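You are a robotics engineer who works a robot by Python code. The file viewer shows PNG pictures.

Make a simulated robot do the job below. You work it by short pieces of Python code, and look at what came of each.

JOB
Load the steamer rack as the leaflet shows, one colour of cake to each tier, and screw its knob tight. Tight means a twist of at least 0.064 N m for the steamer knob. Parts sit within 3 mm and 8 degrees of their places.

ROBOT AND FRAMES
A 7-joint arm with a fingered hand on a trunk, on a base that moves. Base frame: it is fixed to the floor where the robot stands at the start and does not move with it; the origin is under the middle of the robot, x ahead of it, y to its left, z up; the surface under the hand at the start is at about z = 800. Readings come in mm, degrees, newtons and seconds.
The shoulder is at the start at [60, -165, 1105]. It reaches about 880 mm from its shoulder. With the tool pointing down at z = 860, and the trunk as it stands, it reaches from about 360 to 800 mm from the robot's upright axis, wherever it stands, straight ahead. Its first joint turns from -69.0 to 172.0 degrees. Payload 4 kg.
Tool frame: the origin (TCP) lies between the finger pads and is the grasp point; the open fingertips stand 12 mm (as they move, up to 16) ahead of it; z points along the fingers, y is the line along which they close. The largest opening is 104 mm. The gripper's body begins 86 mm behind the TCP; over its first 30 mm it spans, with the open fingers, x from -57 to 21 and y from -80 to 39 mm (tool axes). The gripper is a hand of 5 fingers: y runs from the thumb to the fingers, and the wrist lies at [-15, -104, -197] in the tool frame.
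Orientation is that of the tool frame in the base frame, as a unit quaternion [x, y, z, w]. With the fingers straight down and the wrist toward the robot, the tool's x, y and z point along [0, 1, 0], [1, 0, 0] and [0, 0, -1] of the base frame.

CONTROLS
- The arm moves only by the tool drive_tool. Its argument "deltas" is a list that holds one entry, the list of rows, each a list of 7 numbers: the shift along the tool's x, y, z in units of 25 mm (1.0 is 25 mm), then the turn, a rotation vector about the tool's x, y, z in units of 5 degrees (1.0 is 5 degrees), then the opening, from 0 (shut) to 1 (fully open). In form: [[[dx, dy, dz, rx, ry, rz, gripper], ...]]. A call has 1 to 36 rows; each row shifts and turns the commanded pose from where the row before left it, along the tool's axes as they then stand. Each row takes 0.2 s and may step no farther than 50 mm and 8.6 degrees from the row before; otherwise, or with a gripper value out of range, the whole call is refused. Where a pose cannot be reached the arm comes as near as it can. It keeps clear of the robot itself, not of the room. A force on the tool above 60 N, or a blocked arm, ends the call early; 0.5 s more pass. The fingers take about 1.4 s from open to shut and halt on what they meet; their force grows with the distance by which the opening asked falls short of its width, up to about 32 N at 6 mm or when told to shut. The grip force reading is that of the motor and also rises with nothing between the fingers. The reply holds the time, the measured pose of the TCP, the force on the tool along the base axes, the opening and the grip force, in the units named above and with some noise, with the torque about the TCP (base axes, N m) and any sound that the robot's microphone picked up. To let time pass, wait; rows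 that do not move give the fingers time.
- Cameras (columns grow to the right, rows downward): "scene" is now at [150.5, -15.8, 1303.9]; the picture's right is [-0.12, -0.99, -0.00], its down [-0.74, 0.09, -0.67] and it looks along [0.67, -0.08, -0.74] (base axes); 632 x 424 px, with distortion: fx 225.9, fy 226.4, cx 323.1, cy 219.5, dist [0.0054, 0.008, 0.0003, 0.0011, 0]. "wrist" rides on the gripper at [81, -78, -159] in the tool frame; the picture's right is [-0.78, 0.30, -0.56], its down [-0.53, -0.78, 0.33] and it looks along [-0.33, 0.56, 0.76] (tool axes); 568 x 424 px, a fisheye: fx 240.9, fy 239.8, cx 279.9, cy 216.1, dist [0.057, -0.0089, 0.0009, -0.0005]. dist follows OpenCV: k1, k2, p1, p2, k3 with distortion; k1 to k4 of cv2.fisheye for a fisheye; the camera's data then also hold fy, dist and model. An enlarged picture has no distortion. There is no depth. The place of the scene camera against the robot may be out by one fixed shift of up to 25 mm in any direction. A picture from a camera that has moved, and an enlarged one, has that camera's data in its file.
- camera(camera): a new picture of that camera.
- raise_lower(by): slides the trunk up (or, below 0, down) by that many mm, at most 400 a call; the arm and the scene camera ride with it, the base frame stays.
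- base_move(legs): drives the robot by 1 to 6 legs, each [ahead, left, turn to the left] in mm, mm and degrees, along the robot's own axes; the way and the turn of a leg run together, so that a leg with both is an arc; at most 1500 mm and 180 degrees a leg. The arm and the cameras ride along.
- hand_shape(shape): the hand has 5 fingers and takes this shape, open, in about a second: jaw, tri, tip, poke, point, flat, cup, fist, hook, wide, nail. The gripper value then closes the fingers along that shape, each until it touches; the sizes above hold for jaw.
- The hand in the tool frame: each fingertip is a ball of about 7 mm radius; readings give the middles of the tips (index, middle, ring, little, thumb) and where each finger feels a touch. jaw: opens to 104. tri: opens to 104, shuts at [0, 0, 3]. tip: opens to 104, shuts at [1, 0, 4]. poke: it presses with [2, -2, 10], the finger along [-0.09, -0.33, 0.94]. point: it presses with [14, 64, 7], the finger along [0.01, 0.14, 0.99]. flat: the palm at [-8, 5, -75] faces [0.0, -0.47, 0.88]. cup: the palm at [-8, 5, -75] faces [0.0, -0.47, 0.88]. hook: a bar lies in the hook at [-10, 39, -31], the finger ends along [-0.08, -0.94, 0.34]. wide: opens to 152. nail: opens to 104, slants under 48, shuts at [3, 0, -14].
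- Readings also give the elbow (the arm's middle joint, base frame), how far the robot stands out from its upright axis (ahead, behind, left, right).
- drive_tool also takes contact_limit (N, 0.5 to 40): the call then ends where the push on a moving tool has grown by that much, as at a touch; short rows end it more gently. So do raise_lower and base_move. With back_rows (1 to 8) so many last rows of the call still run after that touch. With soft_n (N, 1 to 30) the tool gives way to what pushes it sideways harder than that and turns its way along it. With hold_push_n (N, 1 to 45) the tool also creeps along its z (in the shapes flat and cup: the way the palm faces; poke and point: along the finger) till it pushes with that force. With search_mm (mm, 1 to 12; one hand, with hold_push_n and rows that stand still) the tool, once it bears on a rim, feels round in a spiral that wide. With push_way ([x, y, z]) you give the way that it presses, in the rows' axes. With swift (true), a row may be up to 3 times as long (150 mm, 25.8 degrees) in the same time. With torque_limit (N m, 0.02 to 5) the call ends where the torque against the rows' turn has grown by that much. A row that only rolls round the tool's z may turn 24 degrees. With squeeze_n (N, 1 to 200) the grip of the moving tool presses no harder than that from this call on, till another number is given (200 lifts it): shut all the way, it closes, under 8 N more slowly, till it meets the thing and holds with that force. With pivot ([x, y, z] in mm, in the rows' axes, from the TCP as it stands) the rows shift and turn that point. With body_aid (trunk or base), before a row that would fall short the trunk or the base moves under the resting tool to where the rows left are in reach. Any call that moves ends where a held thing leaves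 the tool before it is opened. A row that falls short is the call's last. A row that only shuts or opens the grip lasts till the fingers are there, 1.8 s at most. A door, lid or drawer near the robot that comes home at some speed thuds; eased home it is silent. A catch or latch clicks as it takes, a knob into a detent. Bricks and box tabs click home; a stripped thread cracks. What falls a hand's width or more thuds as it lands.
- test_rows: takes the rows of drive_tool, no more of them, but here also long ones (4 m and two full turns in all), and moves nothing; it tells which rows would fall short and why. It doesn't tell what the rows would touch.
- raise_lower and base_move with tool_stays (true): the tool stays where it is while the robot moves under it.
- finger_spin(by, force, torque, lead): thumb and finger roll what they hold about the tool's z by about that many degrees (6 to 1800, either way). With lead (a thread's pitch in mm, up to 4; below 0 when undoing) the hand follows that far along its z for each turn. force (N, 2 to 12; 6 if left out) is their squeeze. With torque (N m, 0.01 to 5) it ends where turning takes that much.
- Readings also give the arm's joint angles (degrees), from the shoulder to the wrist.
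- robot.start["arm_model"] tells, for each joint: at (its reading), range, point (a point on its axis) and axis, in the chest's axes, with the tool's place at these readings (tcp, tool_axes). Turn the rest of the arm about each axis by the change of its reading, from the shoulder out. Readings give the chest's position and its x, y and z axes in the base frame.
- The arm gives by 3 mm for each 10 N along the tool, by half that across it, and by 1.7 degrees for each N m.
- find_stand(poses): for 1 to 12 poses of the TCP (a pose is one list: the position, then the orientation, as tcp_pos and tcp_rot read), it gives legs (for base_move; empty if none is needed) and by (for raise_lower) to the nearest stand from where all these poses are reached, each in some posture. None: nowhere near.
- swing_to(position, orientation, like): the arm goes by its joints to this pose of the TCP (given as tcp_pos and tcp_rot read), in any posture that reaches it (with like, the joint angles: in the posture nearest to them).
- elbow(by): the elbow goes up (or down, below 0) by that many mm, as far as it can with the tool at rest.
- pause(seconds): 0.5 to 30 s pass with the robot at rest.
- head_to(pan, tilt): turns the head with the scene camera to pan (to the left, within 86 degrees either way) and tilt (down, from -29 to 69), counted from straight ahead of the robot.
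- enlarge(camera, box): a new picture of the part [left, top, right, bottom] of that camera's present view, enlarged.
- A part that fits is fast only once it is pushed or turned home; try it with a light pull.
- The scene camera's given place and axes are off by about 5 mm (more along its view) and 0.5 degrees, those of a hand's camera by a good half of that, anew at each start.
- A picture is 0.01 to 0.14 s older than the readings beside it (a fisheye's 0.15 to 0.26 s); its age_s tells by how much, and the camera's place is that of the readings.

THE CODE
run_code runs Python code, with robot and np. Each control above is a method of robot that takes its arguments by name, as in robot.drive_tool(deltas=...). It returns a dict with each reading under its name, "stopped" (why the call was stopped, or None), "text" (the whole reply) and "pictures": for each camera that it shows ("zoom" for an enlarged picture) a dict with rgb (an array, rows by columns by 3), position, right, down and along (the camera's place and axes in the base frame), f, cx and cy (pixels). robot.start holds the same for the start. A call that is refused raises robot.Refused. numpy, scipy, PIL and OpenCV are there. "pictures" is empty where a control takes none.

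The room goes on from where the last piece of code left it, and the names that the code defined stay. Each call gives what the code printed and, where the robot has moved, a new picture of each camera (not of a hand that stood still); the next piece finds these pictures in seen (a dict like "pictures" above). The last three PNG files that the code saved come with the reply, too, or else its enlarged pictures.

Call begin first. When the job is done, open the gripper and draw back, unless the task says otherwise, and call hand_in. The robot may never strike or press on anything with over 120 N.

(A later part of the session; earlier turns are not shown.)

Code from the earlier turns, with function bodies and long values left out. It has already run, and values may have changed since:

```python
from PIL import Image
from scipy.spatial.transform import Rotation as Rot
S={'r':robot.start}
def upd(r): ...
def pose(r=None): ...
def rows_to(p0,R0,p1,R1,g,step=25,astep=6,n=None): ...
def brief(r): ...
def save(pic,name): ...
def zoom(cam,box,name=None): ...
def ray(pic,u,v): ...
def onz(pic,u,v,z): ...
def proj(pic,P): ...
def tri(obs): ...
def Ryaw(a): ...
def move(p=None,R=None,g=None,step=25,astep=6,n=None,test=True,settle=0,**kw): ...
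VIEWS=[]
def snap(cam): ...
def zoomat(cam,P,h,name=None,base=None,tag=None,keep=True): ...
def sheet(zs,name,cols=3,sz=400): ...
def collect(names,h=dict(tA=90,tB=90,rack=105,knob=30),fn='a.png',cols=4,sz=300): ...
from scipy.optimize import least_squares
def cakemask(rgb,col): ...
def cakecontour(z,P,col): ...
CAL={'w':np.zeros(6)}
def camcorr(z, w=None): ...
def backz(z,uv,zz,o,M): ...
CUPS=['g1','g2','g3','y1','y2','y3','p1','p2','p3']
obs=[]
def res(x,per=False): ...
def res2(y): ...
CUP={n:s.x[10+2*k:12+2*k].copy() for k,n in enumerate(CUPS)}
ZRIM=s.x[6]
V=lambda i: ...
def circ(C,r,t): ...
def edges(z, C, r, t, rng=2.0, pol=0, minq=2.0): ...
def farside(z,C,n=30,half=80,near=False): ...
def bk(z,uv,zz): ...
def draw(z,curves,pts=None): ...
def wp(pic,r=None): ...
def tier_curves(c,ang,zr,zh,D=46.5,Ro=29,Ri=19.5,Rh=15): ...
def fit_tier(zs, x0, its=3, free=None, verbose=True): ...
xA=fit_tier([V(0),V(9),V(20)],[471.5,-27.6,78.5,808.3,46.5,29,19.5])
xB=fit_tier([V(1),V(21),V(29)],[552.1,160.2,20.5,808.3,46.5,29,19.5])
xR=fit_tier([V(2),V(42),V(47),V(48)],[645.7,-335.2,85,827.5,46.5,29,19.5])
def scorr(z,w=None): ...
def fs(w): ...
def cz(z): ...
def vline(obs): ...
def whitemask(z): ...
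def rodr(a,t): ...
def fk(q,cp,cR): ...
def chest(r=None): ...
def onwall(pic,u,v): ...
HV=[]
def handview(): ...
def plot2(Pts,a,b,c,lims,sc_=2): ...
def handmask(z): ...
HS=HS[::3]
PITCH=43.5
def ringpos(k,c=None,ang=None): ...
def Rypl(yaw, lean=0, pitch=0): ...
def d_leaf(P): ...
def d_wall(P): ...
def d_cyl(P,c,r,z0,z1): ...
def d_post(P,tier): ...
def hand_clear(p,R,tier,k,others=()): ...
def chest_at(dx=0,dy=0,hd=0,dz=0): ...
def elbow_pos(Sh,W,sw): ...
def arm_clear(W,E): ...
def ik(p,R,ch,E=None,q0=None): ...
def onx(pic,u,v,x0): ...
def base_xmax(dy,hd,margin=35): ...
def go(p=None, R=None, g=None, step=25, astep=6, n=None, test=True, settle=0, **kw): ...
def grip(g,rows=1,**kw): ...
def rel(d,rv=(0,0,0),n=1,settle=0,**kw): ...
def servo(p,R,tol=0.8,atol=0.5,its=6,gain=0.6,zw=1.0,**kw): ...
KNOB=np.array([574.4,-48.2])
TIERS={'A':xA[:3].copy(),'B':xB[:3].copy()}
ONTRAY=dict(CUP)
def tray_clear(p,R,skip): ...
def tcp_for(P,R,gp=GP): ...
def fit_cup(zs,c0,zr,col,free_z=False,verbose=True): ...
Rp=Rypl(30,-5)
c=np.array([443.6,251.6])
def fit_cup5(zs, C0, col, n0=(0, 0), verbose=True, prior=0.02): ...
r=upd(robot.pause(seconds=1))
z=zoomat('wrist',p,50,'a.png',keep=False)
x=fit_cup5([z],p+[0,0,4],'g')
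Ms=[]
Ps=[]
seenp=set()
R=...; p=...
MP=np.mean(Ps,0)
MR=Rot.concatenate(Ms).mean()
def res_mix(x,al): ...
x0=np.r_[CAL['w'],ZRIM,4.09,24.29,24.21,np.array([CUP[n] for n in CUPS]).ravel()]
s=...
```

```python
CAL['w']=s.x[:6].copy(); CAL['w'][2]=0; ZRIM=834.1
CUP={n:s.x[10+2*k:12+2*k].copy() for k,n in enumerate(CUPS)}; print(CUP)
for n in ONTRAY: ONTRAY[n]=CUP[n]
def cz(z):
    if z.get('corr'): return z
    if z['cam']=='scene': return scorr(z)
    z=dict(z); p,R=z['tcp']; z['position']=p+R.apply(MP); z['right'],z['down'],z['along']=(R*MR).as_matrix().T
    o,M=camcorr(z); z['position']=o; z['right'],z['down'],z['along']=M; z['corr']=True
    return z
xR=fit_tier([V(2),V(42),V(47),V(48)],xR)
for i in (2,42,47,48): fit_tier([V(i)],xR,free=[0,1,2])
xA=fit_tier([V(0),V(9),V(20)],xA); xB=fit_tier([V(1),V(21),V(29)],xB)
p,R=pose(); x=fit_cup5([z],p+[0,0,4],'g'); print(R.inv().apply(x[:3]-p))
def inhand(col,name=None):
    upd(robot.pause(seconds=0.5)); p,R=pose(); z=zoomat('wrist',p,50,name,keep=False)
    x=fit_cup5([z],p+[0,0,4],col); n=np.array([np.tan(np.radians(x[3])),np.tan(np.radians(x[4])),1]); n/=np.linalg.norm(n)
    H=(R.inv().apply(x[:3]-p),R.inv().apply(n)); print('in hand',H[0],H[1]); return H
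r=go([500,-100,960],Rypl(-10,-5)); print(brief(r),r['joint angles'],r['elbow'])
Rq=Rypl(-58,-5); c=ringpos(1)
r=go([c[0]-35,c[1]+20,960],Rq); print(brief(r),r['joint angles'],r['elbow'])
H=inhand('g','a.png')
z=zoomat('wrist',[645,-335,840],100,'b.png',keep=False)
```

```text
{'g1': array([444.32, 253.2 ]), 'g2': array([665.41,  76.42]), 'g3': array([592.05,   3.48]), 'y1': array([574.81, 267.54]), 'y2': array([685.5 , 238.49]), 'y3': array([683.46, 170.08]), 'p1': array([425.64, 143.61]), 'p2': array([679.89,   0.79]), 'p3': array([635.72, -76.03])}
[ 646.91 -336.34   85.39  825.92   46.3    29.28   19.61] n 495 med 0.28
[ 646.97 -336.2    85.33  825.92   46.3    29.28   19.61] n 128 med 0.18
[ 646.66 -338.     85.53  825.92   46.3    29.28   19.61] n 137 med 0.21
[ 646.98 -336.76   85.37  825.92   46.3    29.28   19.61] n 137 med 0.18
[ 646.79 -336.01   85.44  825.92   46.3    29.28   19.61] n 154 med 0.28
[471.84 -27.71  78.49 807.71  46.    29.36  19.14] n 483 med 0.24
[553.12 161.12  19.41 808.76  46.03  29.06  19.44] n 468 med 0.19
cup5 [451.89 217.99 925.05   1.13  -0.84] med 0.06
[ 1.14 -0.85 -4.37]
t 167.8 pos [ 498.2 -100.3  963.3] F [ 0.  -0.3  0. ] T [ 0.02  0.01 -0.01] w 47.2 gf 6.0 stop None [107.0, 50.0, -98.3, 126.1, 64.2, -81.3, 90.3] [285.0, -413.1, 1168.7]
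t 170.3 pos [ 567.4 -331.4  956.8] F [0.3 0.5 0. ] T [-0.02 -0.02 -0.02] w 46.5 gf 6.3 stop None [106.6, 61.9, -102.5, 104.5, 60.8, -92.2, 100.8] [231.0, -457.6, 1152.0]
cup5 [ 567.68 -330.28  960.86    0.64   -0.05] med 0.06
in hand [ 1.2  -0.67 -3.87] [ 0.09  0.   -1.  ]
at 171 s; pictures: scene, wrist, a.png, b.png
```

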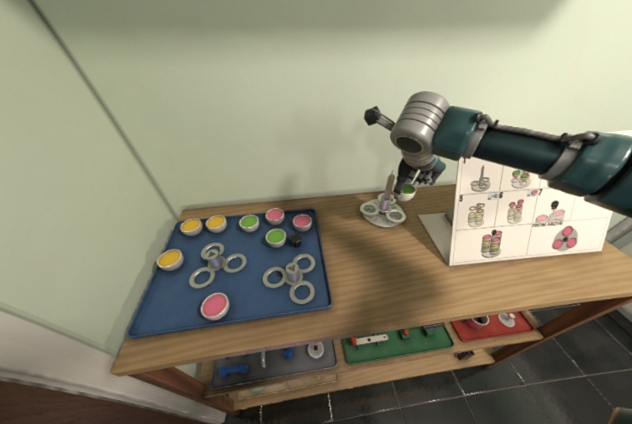

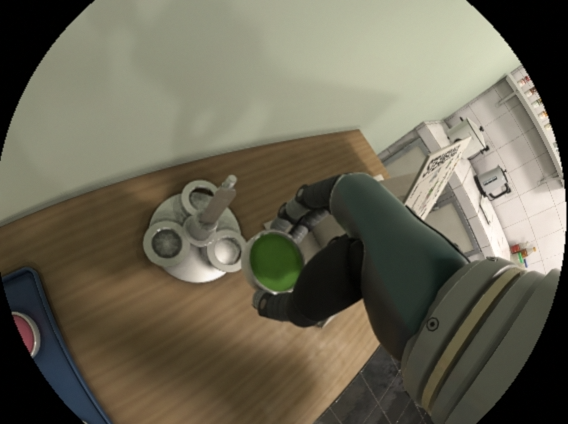

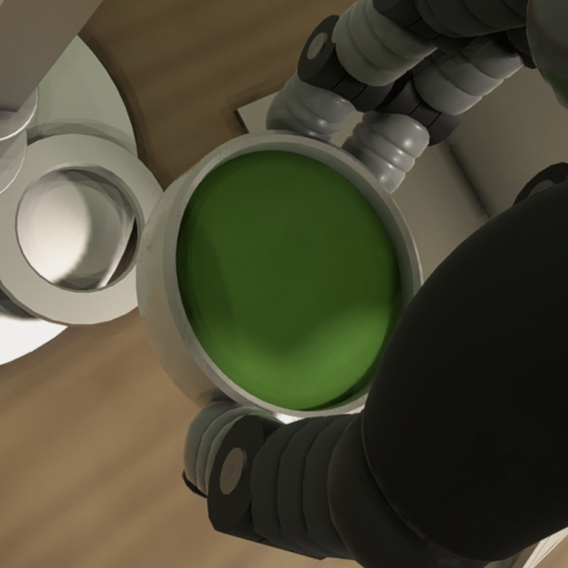

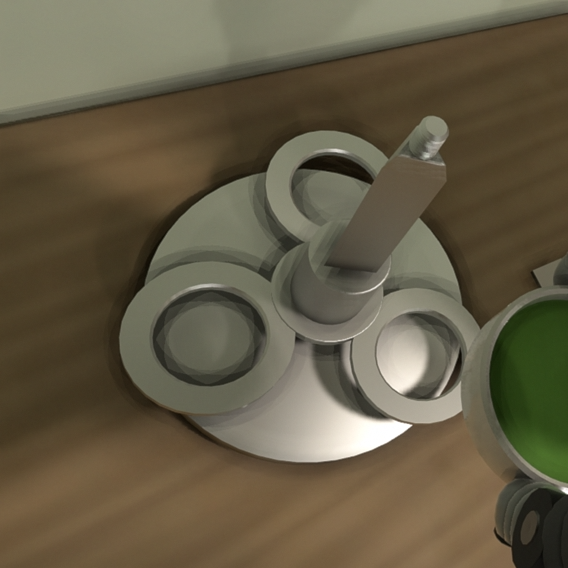

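```python
RV=[V(2),V(42),V(47),V(48),cz(z)]
x0=np.array([645.8,-335.5,85.4,827.5,46,29.1,19.3])
xR=fit_tier(RV,x0,free=[0,1,2,3])
for zz in RV: fit_tier([zz],xR,free=[0,1,2])
fit_tier([RV[-1]],xR,free=[0,1,2,3])
RACK=xR[:2].copy(); RANG=xR[2]; ZRING=xR[3]
def cup_pose(P,yaw,lean,pitch,H):
    # tool pose that puts the rim's centre at P with the cup level
    R=Rypl(yaw,lean,pitch); n=R.apply(H[1]); ax=np.cross(n,[0,0,1.]); R=Rot.from_rotvec(ax)*R
    return np.array(P,float)-R.apply(H[0]),R
c=ringpos(1)
p,R=cup_pose([c[0]-12,c[1]-6,ZRING+25+60],-58,-5,0,H); r=go(p,R,step=15,contact_limit=4); print(brief(r))
p,R=cup_pose([c[0],c[1],ZRING+25+16],-58,-5,0,H); r=servo(p,R,step=8,contact_limit=4); print(brief(r),r['err'],r['joint angles'])
z=zoomat('wrist',[635,-335,850],80,'a.png',keep=False); fit_tier([cz(z)],xR,free=[0,1,2])
zs=zoomat('scene',np.r_[c,860]-CAL['s'][:3],80,'b.png',keep=False)
```

```text
[ 646.35 -336.13   85.39  826.78   46.     29.1    19.3 ] n 639 med 0.41
[ 645.99 -335.44   85.3   826.78   46.     29.1    19.3 ] n 129 med 0.33
[ 646.08 -337.04   85.34  826.78   46.     29.1    19.3 ] n 129 med 0.32
[ 646.51 -336.68   85.32  826.78   46.     29.1    19.3 ] n 136 med 0.19
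[ 646.64 -335.77   85.42  826.78   46.     29.1    19.3 ] n 154 med 0.27
[ 645.98 -336.27   85.55  826.78   46.     29.1    19.3 ] n 125 med 0.2
[ 645.39 -335.79   85.39  828.59   46.     29.1    19.3 ] n 127 med 0.16
t 174.3 pos [ 592.5 -364.   907.8] F [ 0.   0.2 -0.7] T [-0.01  0.   -0.01] w 47.3 gf 6.1 stop None
t 180.1 pos [ 604.9 -356.9  864.2] F [ 0.1 -0.6 -1.3] T [0.   0.01 0.02] w 46.8 gf 6.1 stop None (array([ 0.44, -0.02,  0.38]), 0.05, 2) [96.3, 59.1, -106.1, 95.2, 53.8, -79.1, 102.8]
[ 645.46 -337.52   85.68  826.78   46.     29.1    19.3 ] n 121 med 0.26
at 180 s; pictures: scene, wrist, a.png, b.png
```

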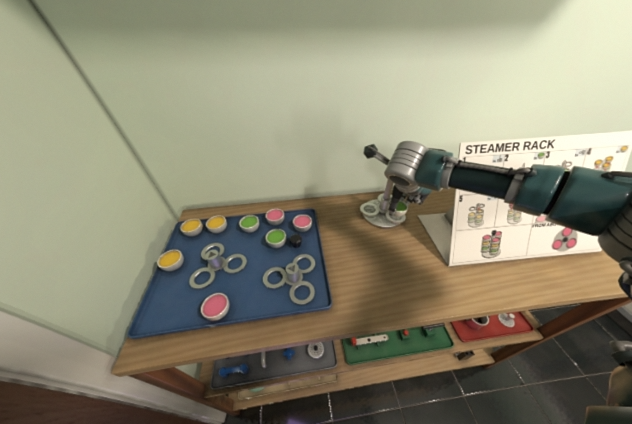

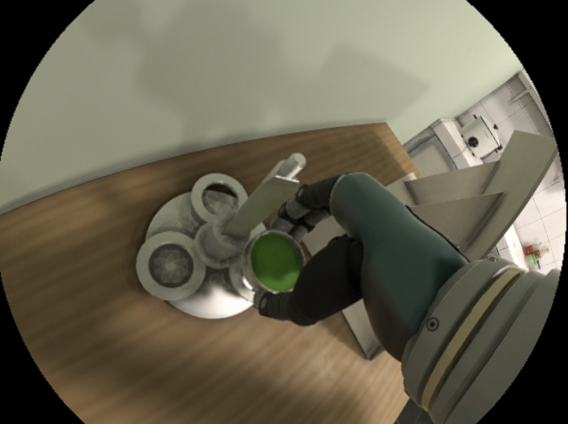

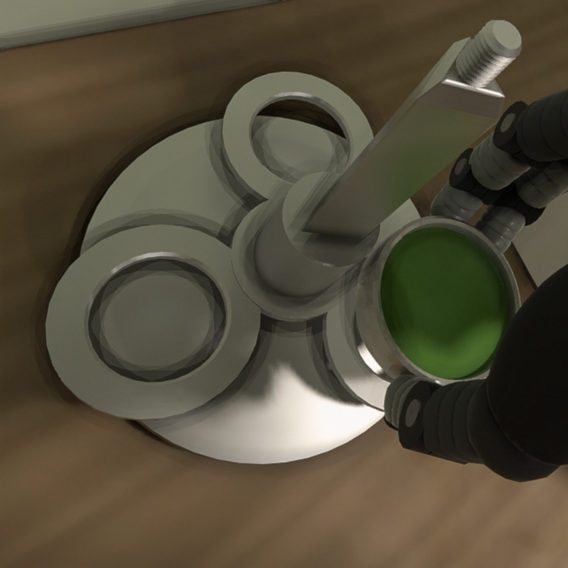

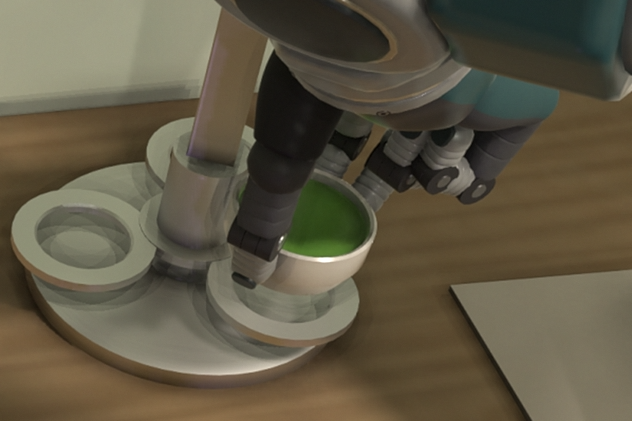

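```python
print(fit_tier([cz(z)],xR,free=[0,1,2,3]))
r=rel([-0.7,-0.3,-7],n=3,contact_limit=2); print(brief(r))
r=upd(robot.pause(seconds=0.5)); print(brief(r),r.get('mean force'))
if not r['stopped']:
    r=rel([0,0,-14],n=20,contact_limit=1.5); print(brief(r))
r=upd(robot.pause(seconds=1)); print(r['text'])
p,R=pose(); print('rim',p+R.apply(H[0]))
z=zoomat('wrist',[625,-345,850],70,'a.png',keep=False); fit_tier([cz(z)],xR,free=[0,1,2,3]); fit_cup5([z],p+R.apply(H[0]),'g')
zs=zoomat('scene',np.r_[c,850]-CAL['s'][:3],60,'b.png',keep=False)
```

```text
[ 645.01 -337.08   85.38  828.47   46.     29.1    19.3 ] n 122 med 0.17
[ 645.01 -337.08   85.38  828.47   46.     29.1    19.3 ]
t 181.1 pos [ 606.3 -354.6  855. ] F [ 0.   0.1 -0.7] T [ 0.01  0.01 -0.01] w 46.8 gf 6.4 stop None
t 181.6 pos [ 606.3 -354.6  855.2] F [ 0.1 -0.1  0. ] T [0.02 0.01 0.03] w 46.8 gf 6.7 stop None [0.34, -0.07, -0.65]
t 183.5 pos [ 605.9 -358.4  853.7] F [-1.7  0.9  0.1] T [-0.03  0.    0.02] w 46.9 gf 5.9 stop stopped in row 7: the force on the tool changed by as much as was asked; the commanded pose now lies on the row's line, as far along as the tool got
t: 184.5
tcp_pos: [605.4, -357.6, 853.2]
tcp_rot: [0.96, 0.275, 0.046, -0.011]
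ft_force: [0.0, 0.1, -0.7]
mean force: [-0.18, 0.13, -0.1]
torque: [0.0, 0.02, 0.0]
grip_width: 46.9
grasp_force: 5.7
shape: tri
fingertips: [[9.5, 30.4, 4.7], [-9.3, 28.1, 3.4], [-24.5, -3.3, -66.2], [-37.0, -6.0, -71.1], [-0.4, -33.0, 3.0]]
touch: [[7.2, 25.3, 4.1], [-8.3, 25.9, 3.7], -, -, [-0.4, -28.0, 1.7]]
joint angles: [95.0, 59.1, -106.1, 94.8, 52.9, -78.1, 103.4]
elbow: [250.5, -447.2, 1116.3]
trunk travel left (down, up): [-600.0, 310.0]
robot x, y, heading: [-1.5, -3.3, -0.0]
stands out: [648.0, 240.0, 240.0, 523.0]
chest position: [2.0, -3.3, 1105.4]
chest axes: [[1.0, 0.0001, -0.0026], [-0.0001, 1.0, 0.0035], [0.0026, -0.0035, 1.0]]
head pan, tilt: [-12.0, 45.0]
rim [ 605.74 -356.58  857.16]
[ 645.5  -335.65   85.2   828.68   46.     29.1    19.3 ] n 100 med 0.18
cup5 [ 605.51 -357.24  856.46   -1.54   -0.99] med 0.08
at 184 s; pictures: scene, wrist, a.png, b.png
```

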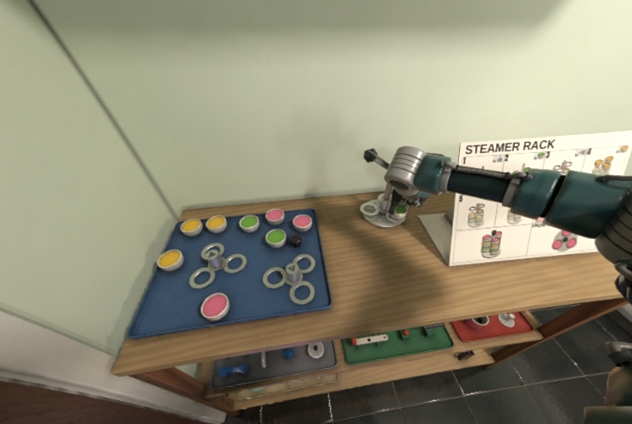

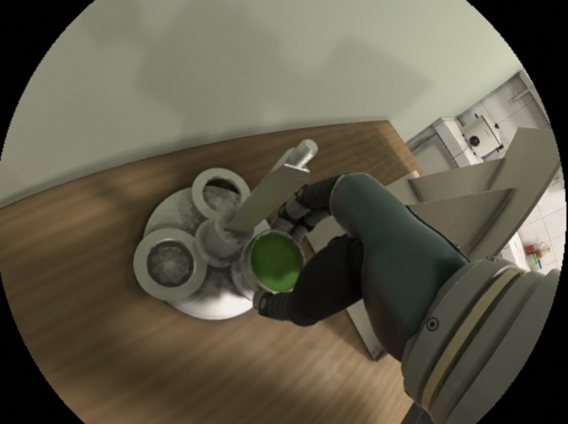

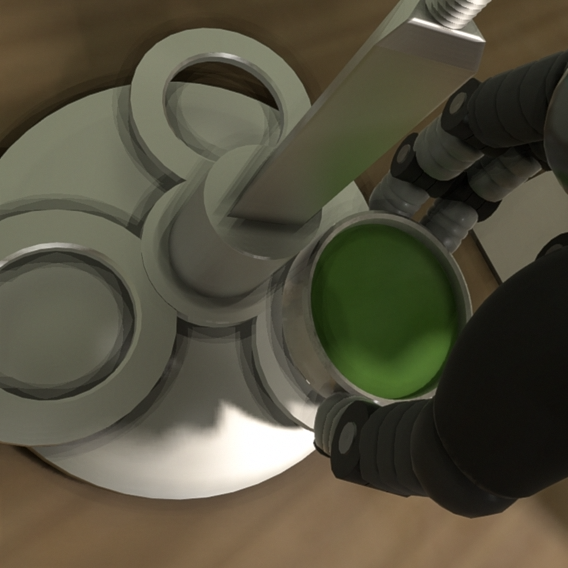

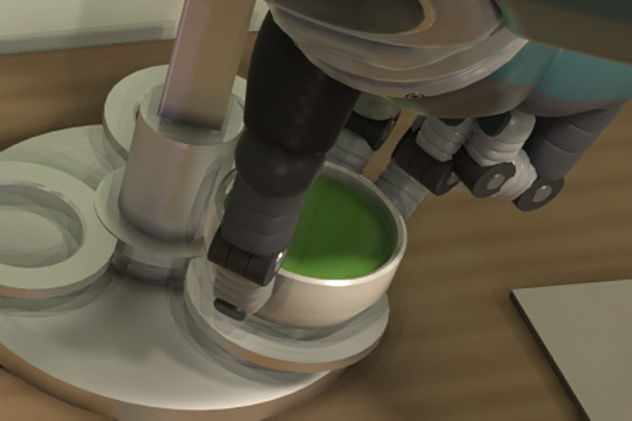

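```python
r=rel([-1.2,1.5,0],n=2); print(brief(r))
r=rel([0,0,-6],n=10,contact_limit=1.5); print(brief(r))
r=upd(robot.pause(seconds=1)); print(brief(r),r['mean force'])
def seatcheck(k,col,tier,names=('a.png','b.png'),C0=None):
    p,R=pose(); c=ringpos(k); zr=ZRING+PITCH*tier
    z=zoomat('wrist',np.r_[(c+RACK)/2,zr+15],75,names[0],keep=False)
    x=fit_tier([cz(z)],np.r_[RACK,RANG,zr,46,29.1,19.3],free=[0,1,2,3]); y=fit_cup5([z],np.r_[c,zr+25] if C0 is None else C0,col)
    if y is not None: print('cup - ring',y[:3]-np.r_[ringpos(k,x[:2],x[2]),x[3]])
    if names[1]: zoomat('scene',np.r_[c,zr+20]-CAL['s'][:3],60,names[1],keep=False)
    return x,y
x,y=seatcheck(1,'g',0)
```

```text
t 185.1 pos [ 605.1 -355.6  852.8] F [ 0.2 -0.2 -1. ] T [0.03 0.01 0.01] w 46.9 gf 5.6 stop None
t 187.9 pos [ 602.7 -356.4  848.3] F [-0.5 -0.5  0.5] T [-0.04 -0.02  0.01] w 46.9 gf 6.0 stop stopped in row 10: the force on the tool changed by as much as was asked; the commanded pose now lies on the row's line, as far along as the tool got
t 188.9 pos [ 602.7 -356.4  848.3] F [-0.3  0.1 -0.1] T [-0.05  0.02  0.  ] w 46.9 gf 6.0 stop None [-0.24, -0.78, -0.2]
[ 645.22 -337.11   85.38  828.72   46.     29.1    19.3 ] n 99 med 0.24
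cup5 [ 603.25 -355.63  851.06   -1.41   -2.05] med 0.13
cup - ring [-0.41  1.2  22.33]
at 189 s; pictures: scene, wrist, a.png, b.png
```

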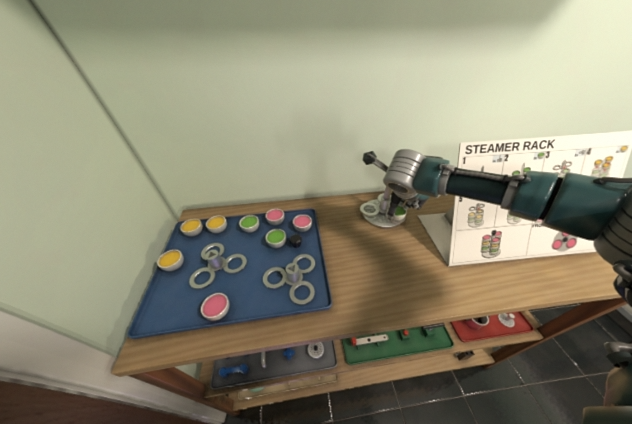

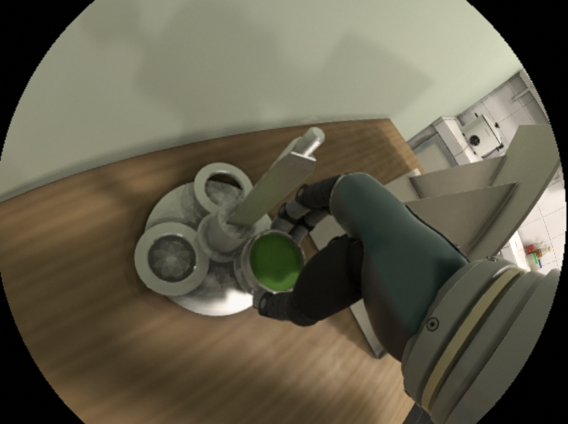

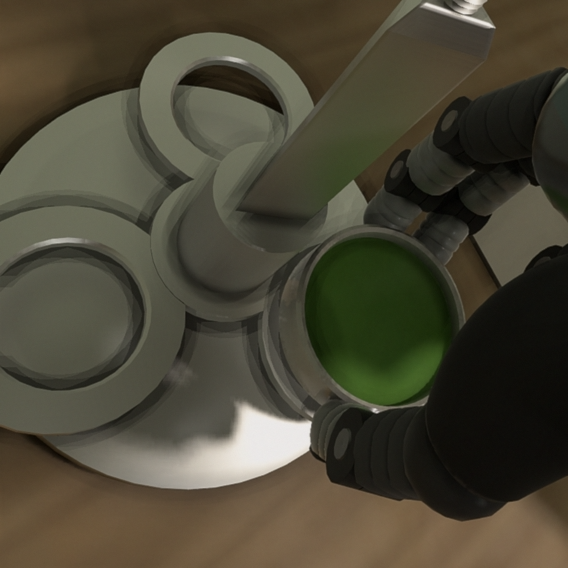

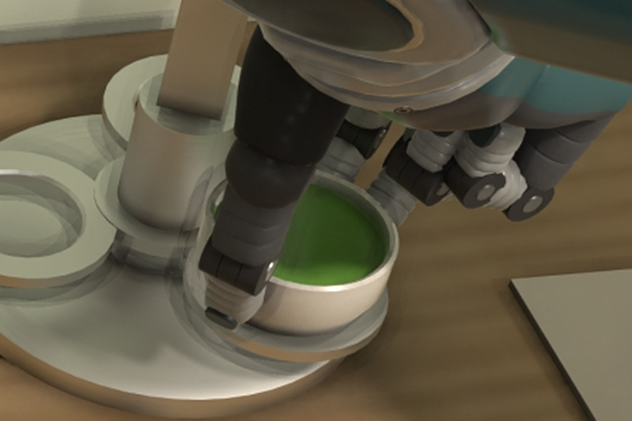

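```python
r=grip(0.6,2); print(brief(r),r['fingertips'],r.get('touch'))
x,y=seatcheck(1,'g',0,names=('c.png',None))
r=rel([0,0,25],n=5,contact_limit=3); print(brief(r))
r=rel([-12,-6,30],n=3,contact_limit=4); print(brief(r))
upd(robot.pause(seconds=0.5))
x,y=seatcheck(1,'g',0)
```

```text
t 190.7 pos [ 602.7 -356.2  848.2] F [-0.5 -0.9  0.3] T [-0.02  0.02  0.  ] w 63.7 gf 0.0 stop None [[8.6, 37.9, 3.6], [-8.4, 38.2, 3.7], [-25.4, -6.6, -57.1], [-35.3, -8.9, -62.2], [-1.9, -39.2, 3.3]] None
[ 645.08 -337.05   85.29  828.56   46.     29.1    19.3 ] n 99 med 0.25
cup5 [ 603.08 -356.02  851.14    0.3     1.29] med 0.09
cup - ring [-0.4   0.68 22.58]
t 192.1 pos [ 603.5 -354.8  872.5] F [ 0.1 -0.1 -0.8] T [0.02 0.01 0.01] w 63.7 gf 0.1 stop None
t 194.0 pos [ 593.1 -363.5  902.7] F [-0.7 -0.2  0. ] T [-0.01  0.   -0.01] w 63.7 gf 0.0 stop None
[ 646.17 -337.83   85.34  828.79   46.     29.1    19.3 ] n 110 med 0.23
cup5 [ 604.07 -356.23  852.18    1.17    3.06] med 0.08
cup - ring [-0.54  1.29 23.4 ]
at 195 s; pictures: scene, wrist, c.png, a.png, b.png
```

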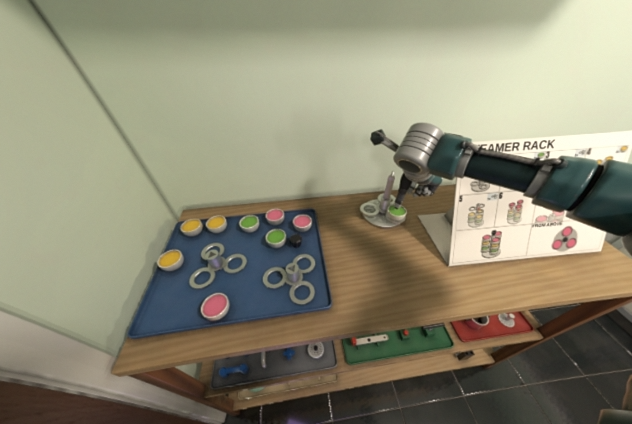

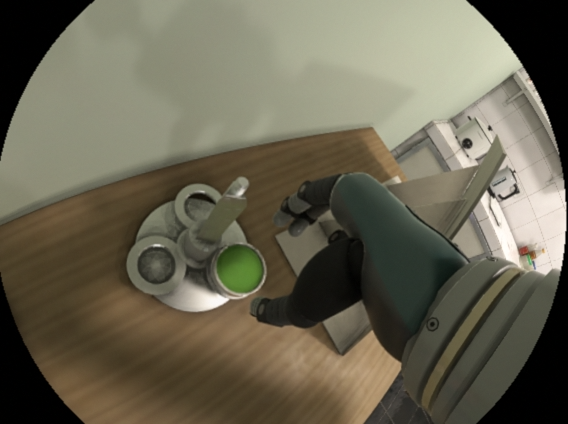

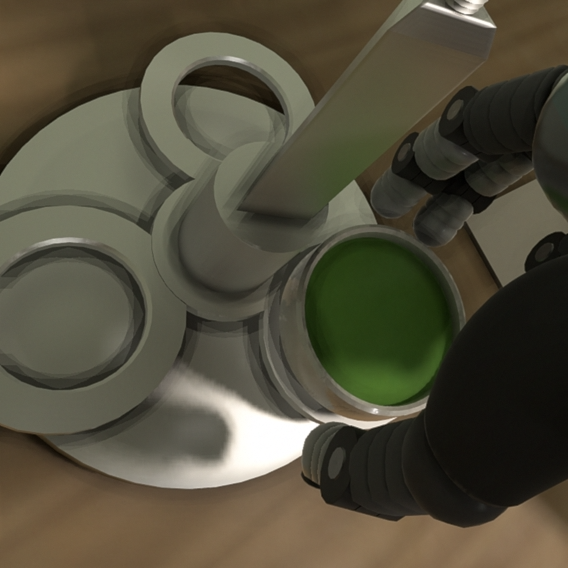

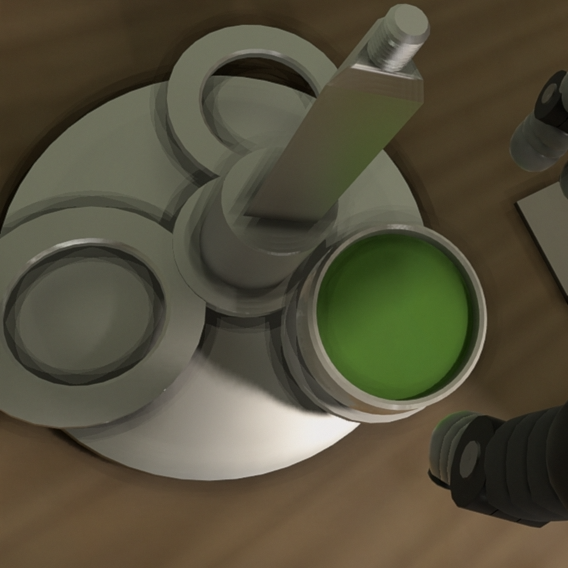

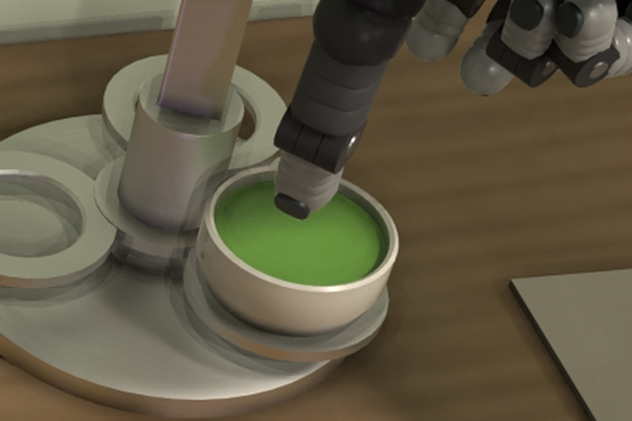

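```python
RACK=np.array([645.5,-336.6]); ZRING=828.6; RANG=85.35
STATE=dict(tier=0,placed=[(1,0)],held=None,heldname=None)
HS2=HS[::3]
def all_clear(p,R,skip=None):
    P=p+R.apply(HS2)
    if STATE['held'] is not None: P=np.vstack([P,p+R.apply(STATE['held'])])
    d=dict(wall=d_wall(P).min(),leaf=d_leaf(P).min(),table=P[:,2].min()-812)
    if skip!='post': d['post']=d_post(P,STATE['tier']).min()
    for k,t in STATE['placed']:
        if skip!=(k,t): d['cup%d%d'%(k,t)]=d_cyl(P,ringpos(k),26.7,ZRING+PITCH*t,ZRING+PITCH*t+23).min()
    for n,c in ONTRAY.items():
        if n!=skip: d[n]=d_cyl(P,c,26.7,800,834.3).min()
    if skip!='knob' and KNOB is not None: d['knob']=d_cyl(P,KNOB,17,800,834.3).min()
    for n,c in TIERS.items():
        if n!=skip: d[n]=d_cyl(P,c[:2],15,800,848).min()
    W=(p+R.apply([-15,-104,-197]))[None]; d['wwall']=d_wall(W)[0]-55; d['wleaf']=d_leaf(W)[0]-55
    k=min(d,key=d.get); return round(float(d[k]),1),k
def path_clear(p1,R1,skip=None,start=None):
    p0,R0=start or pose(); p1=np.array(p1,float); rv=(R0.inv()*R1).as_rotvec()
    n=int(max(2,np.linalg.norm(p1-p0)/8,np.degrees(np.linalg.norm(rv))/3))
    return min(all_clear(p0+(p1-p0)*s,R0*Rot.from_rotvec(rv*s),skip) for s in np.linspace(0,1,n+1)[1:])
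def safe(p,R,minc=8,skip=None,fine=False,**kw):
    c=path_clear(p,R,skip)
    if c[0]<minc: raise RuntimeError('path too close: %s'%(c,))
    r=servo(p,R,**kw) if fine else go(p,R,**kw)
    print('clear',c,brief(r),r.get('err',''),'q',r['joint angles'],'E',r['elbow'])
    if r['stopped']: raise RuntimeError('stopped')
    return r
safe([550,-330,990],Rypl(-50,-5))
zs=zoomat('scene',np.r_[ringpos(1),850]-CAL['s'][:3],40,'a.png',keep=False); fit_cup5([zs],np.r_[ringpos(1),851],'g')
Rp=Rypl(10,22)
safe([570,-100,990],Rypl(0,10),g=0.65)
safe(tcp_for(np.r_[CUP['g2'],900],Rp),Rp)
safe(tcp_for(np.r_[CUP['g2'],865],Rp),Rp,fine=True,tol=1.5)
z=zoomat('wrist',np.r_[CUP['g2'],830],45,'b.png',keep=False); x=fit_cup([z],CUP['g2'],ZRIM,'g'); print(CUP['g2'])
```

```text
clear (25.4, 'leaf') t 196.0 pos [ 549.1 -329.1  989. ] F [-0.5 -0.1 -0.2] T [0.02 0.   0.  ] w 63.7 gf 0.0 stop None  q [108.5, 66.2, -98.1, 108.9, 62.8, -92.2, 91.4] E [208.5, -466.5, 1153.8]
cup5 [ 598.19 -350.1   857.41    0.44    0.46] med 0.09
clear (56.2, 'post') t 198.6 pos [ 568.8 -100.8  990.8] F [-0.1 -1.3  0. ] T [ 0.01 -0.01  0.01] w 68.1 gf 0.2 stop None  q [108.1, 39.5, -98.1, 108.2, 66.1, -83.6, 66.8] E [320.6, -363.7, 1190.0]
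clear (57.9, 'wall') t 201.3 pos [662.5  77.8 901.6] F [ 0.  -0.7  0.1] T [ 0.01 -0.01  0.  ] w 68.1 gf 0.0 stop None  q [97.7, 2.4, -104.0, 70.4, 58.4, -77.4, 57.3] E [397.6, -160.3, 1143.9]
clear (27.3, 'g2') t 204.4 pos [665.3  76.9 869.3] F [0.6 0.5 0.4] T [-0.01 -0.01 -0.01] w 68.1 gf 0.1 stop None (array([ 0.42, -0.75,  1.05]), 0.39, 1) q [94.9, 1.6, -106.1, 68.7, 56.7, -75.1, 59.2] E [400.7, -157.0, 1128.0]
cup [664.38  75.9  834.1 ] med 0.17
[665.41  76.42]
at 204 s; pictures: scene, wrist, a.png, b.png
```

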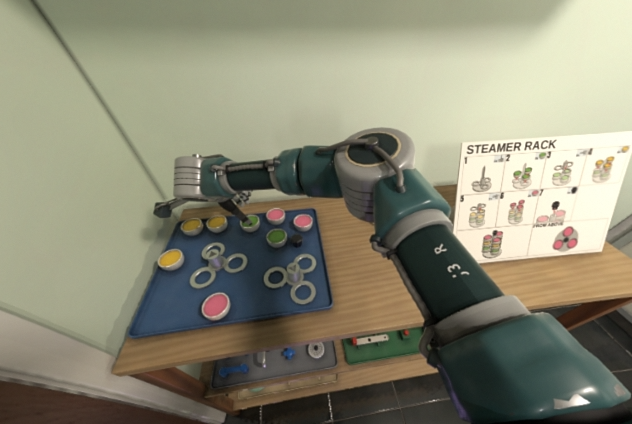

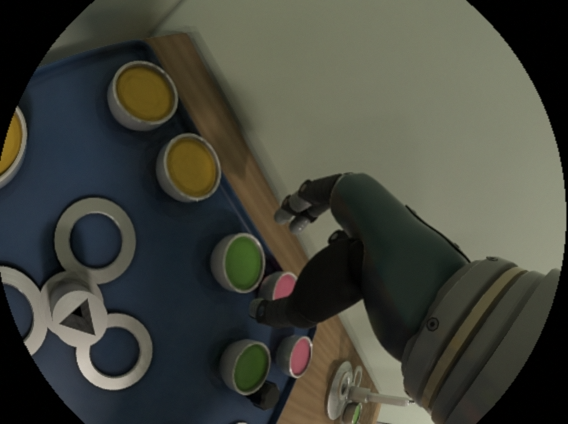

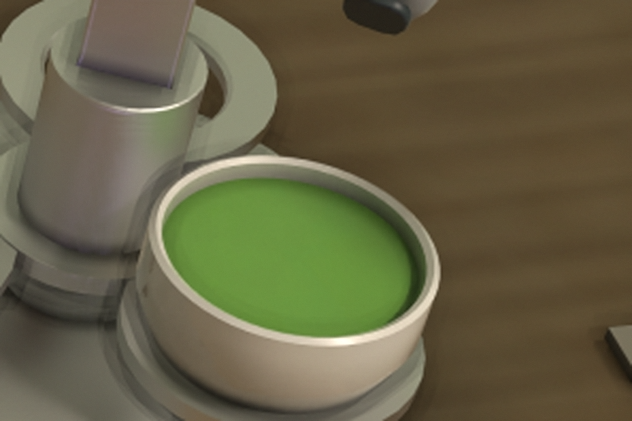

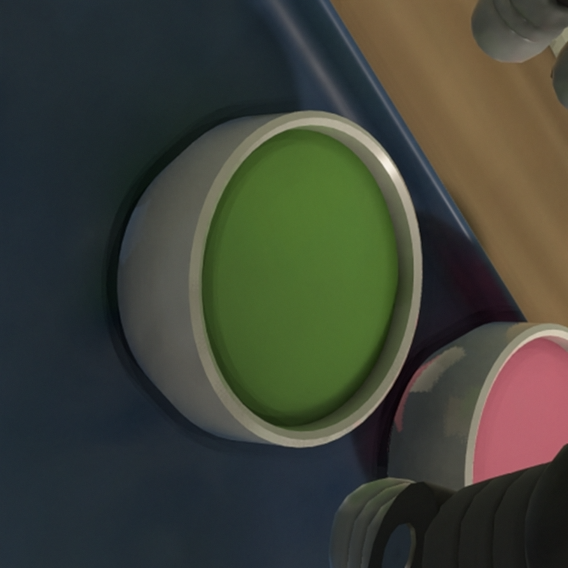

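```python
def cup_pts(H):
    t=np.linspace(0,2*np.pi,16,endpoint=False); n=H[1]; a=np.cross(n,[0,1,0]); a/=np.linalg.norm(a); b=np.cross(n,a)
    return np.vstack([H[0]-n*d+r_*(np.outer(np.cos(t),a)+np.outer(np.sin(t),b)) for d,r_ in [(0,26.7),(12,26),(22,21.5),(30,14)]])
def pick_cup(n,c,Rp,depth=7.0,names=('a.png','b.png')):
    col=n[0]
    r=go(tcp_for(np.r_[c,846],Rp),Rp,step=8,contact_limit=4); print(brief(r))
    if r['stopped']: raise RuntimeError('stopped')
    r=servo(tcp_for(np.r_[c,ZRIM-depth],Rp),Rp,step=4,contact_limit=3); print(brief(r),r['err'])
    if r['stopped']: raise RuntimeError('stopped')
    z=zoomat('wrist',np.r_[c,830],50,names[0],keep=False); fit_cup([z],c,ZRIM,col)
    r=grip(0,3,squeeze_n=6); print(brief(r),r['fingertips'],r.get('touch'))
    if not(40<r['grip_width']<56): raise RuntimeError('odd grip')
    r=rel([0,0,30],n=5); print(brief(r))
    r=rel([0,0,30],n=2); print(brief(r))
    ONTRAY.pop(n,None)
    H=inhand(col,names[1]); STATE['held']=cup_pts(H); print(S['r'].get('touch'),S['r']['mean force'])
    return H
H=pick_cup('g2',np.array([664.8,76.1]),Rp,depth=7)
```

```text
t 205.8 pos [666.8  79.5 848.9] F [-1.1 -0.3 -0.2] T [-0.04  0.    0.01] w 68.1 gf 0.1 stop None
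t 213.8 pos [664.9  77.3 829.5] F [-0.1 -0.6  0.6] T [ 0.01 -0.02  0.  ] w 68.1 gf 0.1 stop None (array([ 0.62, -0.04, -0.85]), 0.47, 6)
cup [665.31  76.94 834.1 ] med 0.19
t 215.6 pos [664.9  77.3 829.4] F [ 0.3  0.7 -0.8] T [ 0.03  0.02 -0.03] w 47.9 gf 5.3 stop None [[8.9, 28.6, 3.8], [-8.1, 30.4, 4.0], [-24.8, -7.5, -61.6], [-36.2, -8.4, -66.8], [0.2, -34.3, 2.5]] [[6.9, 25.2, 5.1], [-7.2, 24.9, 4.1], None, None, [1.3, -27.6, 3.2]]
t 217.1 pos [663.   78.9 859.8] F [ 0.9 -0.7 -1. ] T [ 0.03  0.03 -0.05] w 47.3 gf 5.9 stop None
t 217.9 pos [664.9  77.  889.4] F [-0.1  0.5 -1.6] T [ 0.03 -0.02 -0.01] w 47.2 gf 6.1 stop None
cup5 [664.11  76.05 893.5    0.22   1.64] med 0.05
in hand [-2.36 -0.81 -3.69] [-0.35  0.02 -0.94]
[[7.3, 26.1, 5.2], [-6.6, 24.8, 4.6], None, None, [0.3, -28.0, 2.8]] [0.2, 0.21, -0.54]
at 218 s; pictures: scene, wrist, a.png, b.png
```

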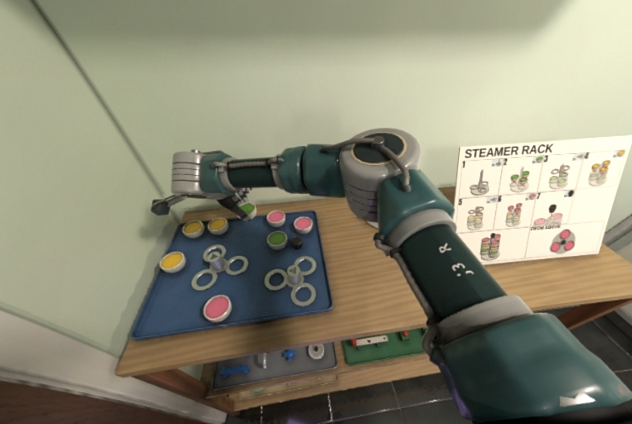

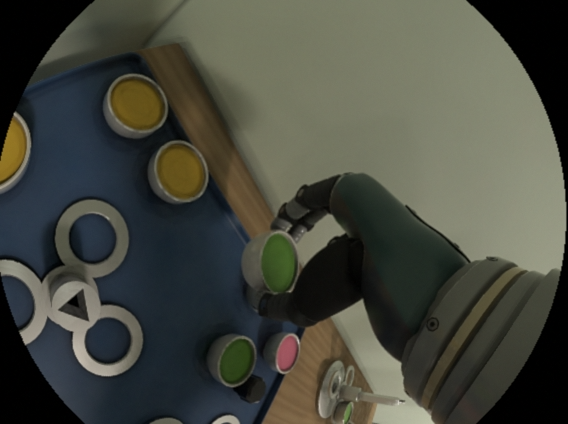

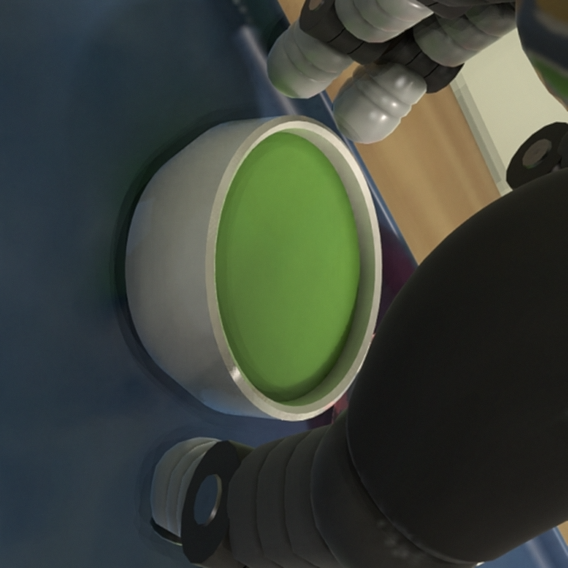

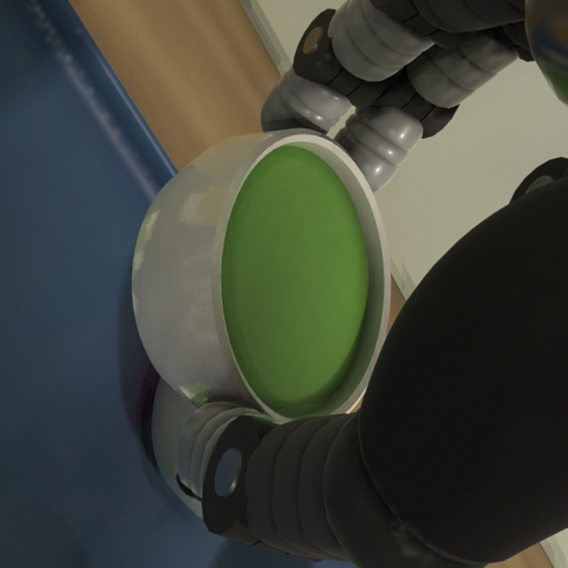

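```python
SEAT=22.7
k=0; c=ringpos(k); rad=(c-RACK)/46
for yaw in (5,12,18,24):
    p,R=cup_pose(np.r_[c,ZRING+SEAT],yaw,22,0,H); print(yaw,hand_clear(p,R,0,0,[1]))
yaw=16
safe(*cup_pose(np.r_[c+rad*80,ZRING+SEAT+70],yaw,22,0,H))
safe(*cup_pose(np.r_[c+rad*25,ZRING+SEAT+28],yaw,22,0,H),step=12,contact_limit=4)
safe(*cup_pose(np.r_[c+rad*1,ZRING+SEAT+14],yaw,22,0,H),minc=2,fine=True,step=5,contact_limit=3,zw=0.3)
p,R=pose(); x,y=seatcheck(0,'g',0,C0=p+R.apply(H[0]))
```

```text
5 {'post': 9.7, 'wall': 49.8, 'leaf': 147.3, 'cup1': 29.4, 'wwall': 175.5, 'wleaf': 137.2}
12 {'post': 11.2, 'wall': 51.8, 'leaf': 133.6, 'cup1': 24.8, 'wwall': 179.4, 'wleaf': 123.8}
18 {'post': 11.2, 'wall': 54.3, 'leaf': 121.9, 'cup1': 21.1, 'wwall': 181.4, 'wleaf': 111.9}
24 {'post': 11.8, 'wall': 57.4, 'leaf': 110.5, 'cup1': 17.8, 'wwall': 182.1, 'wleaf': 99.7}
clear (33.0, 'p2') t 221.4 pos [ 655.5 -209.9  920. ] F [ 0.8 -0.7  1. ] T [-0.02  0.02 -0.01] w 47.2 gf 5.9 stop None  q [100.6, 46.9, -104.2, 95.3, 57.4, -62.7, 36.8] E [304.6, -400.2, 1146.9]
clear (30.0, 'post') t 224.8 pos [ 649.9 -265.5  874.9] F [-0.2 -0.5 -1.5] T [ 0.   -0.04 -0.01] w 47.2 gf 5.8 stop None  q [97.9, 53.4, -107.4, 94.9, 55.0, -54.3, 33.9] E [276.4, -427.5, 1125.7]
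clear (5.3, 'post') t 231.9 pos [ 649.2 -288.9  860.4] F [ 0.7  0.3 -1. ] T [ 0.   -0.04  0.01] w 47.3 gf 6.3 stop None (array([-0.7 , -0.28, -0.64]), 0.24, 4) q [96.2, 55.8, -107.5, 93.7, 54.9, -51.4, 31.5] E [266.2, -436.4, 1120.5]
[ 644.63 -334.65   85.14  828.3    46.     29.1    19.3 ] n 52 med 0.19
cup5 [ 648.73 -290.37  864.3    -0.41   -0.61] med 0.09
cup - ring [ 0.21 -1.56 36.  ]
at 232 s; pictures: scene, wrist, a.png, b.png
```

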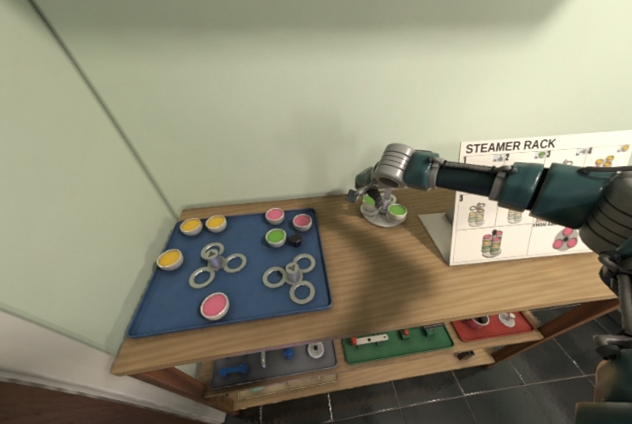

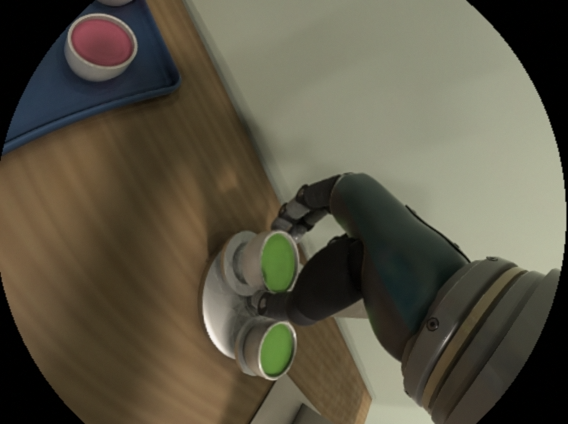

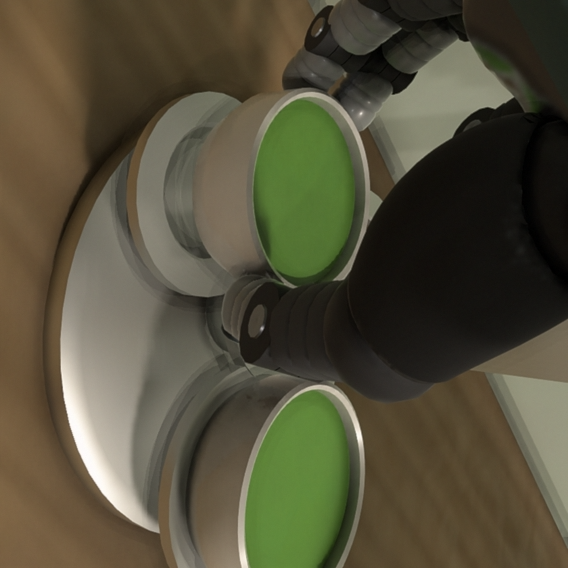

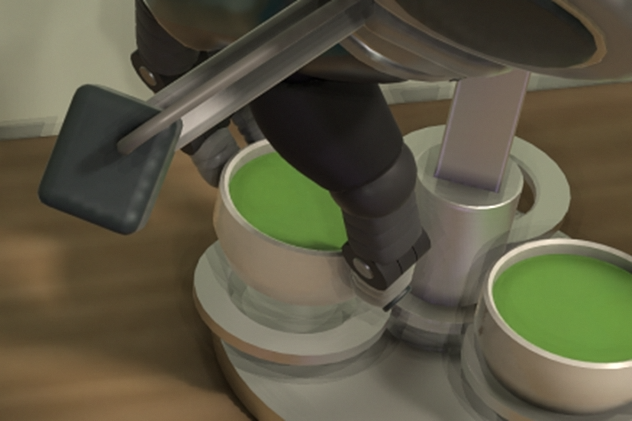

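```python
def seat(c,zseat,H,tries=4):
    for i in range(tries):
        p,R=pose(); rim=p+R.apply(H[0]); e=np.r_[c,zseat]-rim
        if i and e[2]>-0.8: break
        d=np.r_[e[:2]*0.6,e[2]-(0.5 if i==0 else 1.0)]
        if i:
            f=np.array(S['r']['mean force'][:2]); 
            sh=d[:2]+(f/np.linalg.norm(f)*0.5 if np.linalg.norm(f)>0.5 else 0)
            rel([sh[0],sh[1],0]); d[:2]=0
        r=rel(d,n=int(max(3,min(30,abs(d[2])/0.8))),contact_limit=1.6); st=r['stopped']
        r=upd(robot.pause(seconds=1)); p,R=pose(); print(' seat',i,'rim-target',p+R.apply(H[0])-np.r_[c,zseat],'F',r['mean force'],'touch' if st else 'free')
    return r
seat(c+[-0.3,0.8],ZRING+SEAT,H)
p,R=pose(); x,y=seatcheck(0,'g',0,C0=p+R.apply(H[0]))
```

```text
seat 0 rim-target [-0.42  1.01  3.56] F [-0.42, 0.07, -0.18] touch
 seat 1 rim-target [0.88 0.21 0.16] F [-0.6, 1.09, -0.08] touch
[ 642.16 -332.41   87.18  833.33   46.     29.1    19.3 ] n 27 med 0.17
cup5 [ 649.8  -289.75  851.28    0.12   -0.47] med 0.08
cup - ring [ 5.38 -3.29 17.95]
at 240 s; pictures: scene, wrist, a.png, b.png
```

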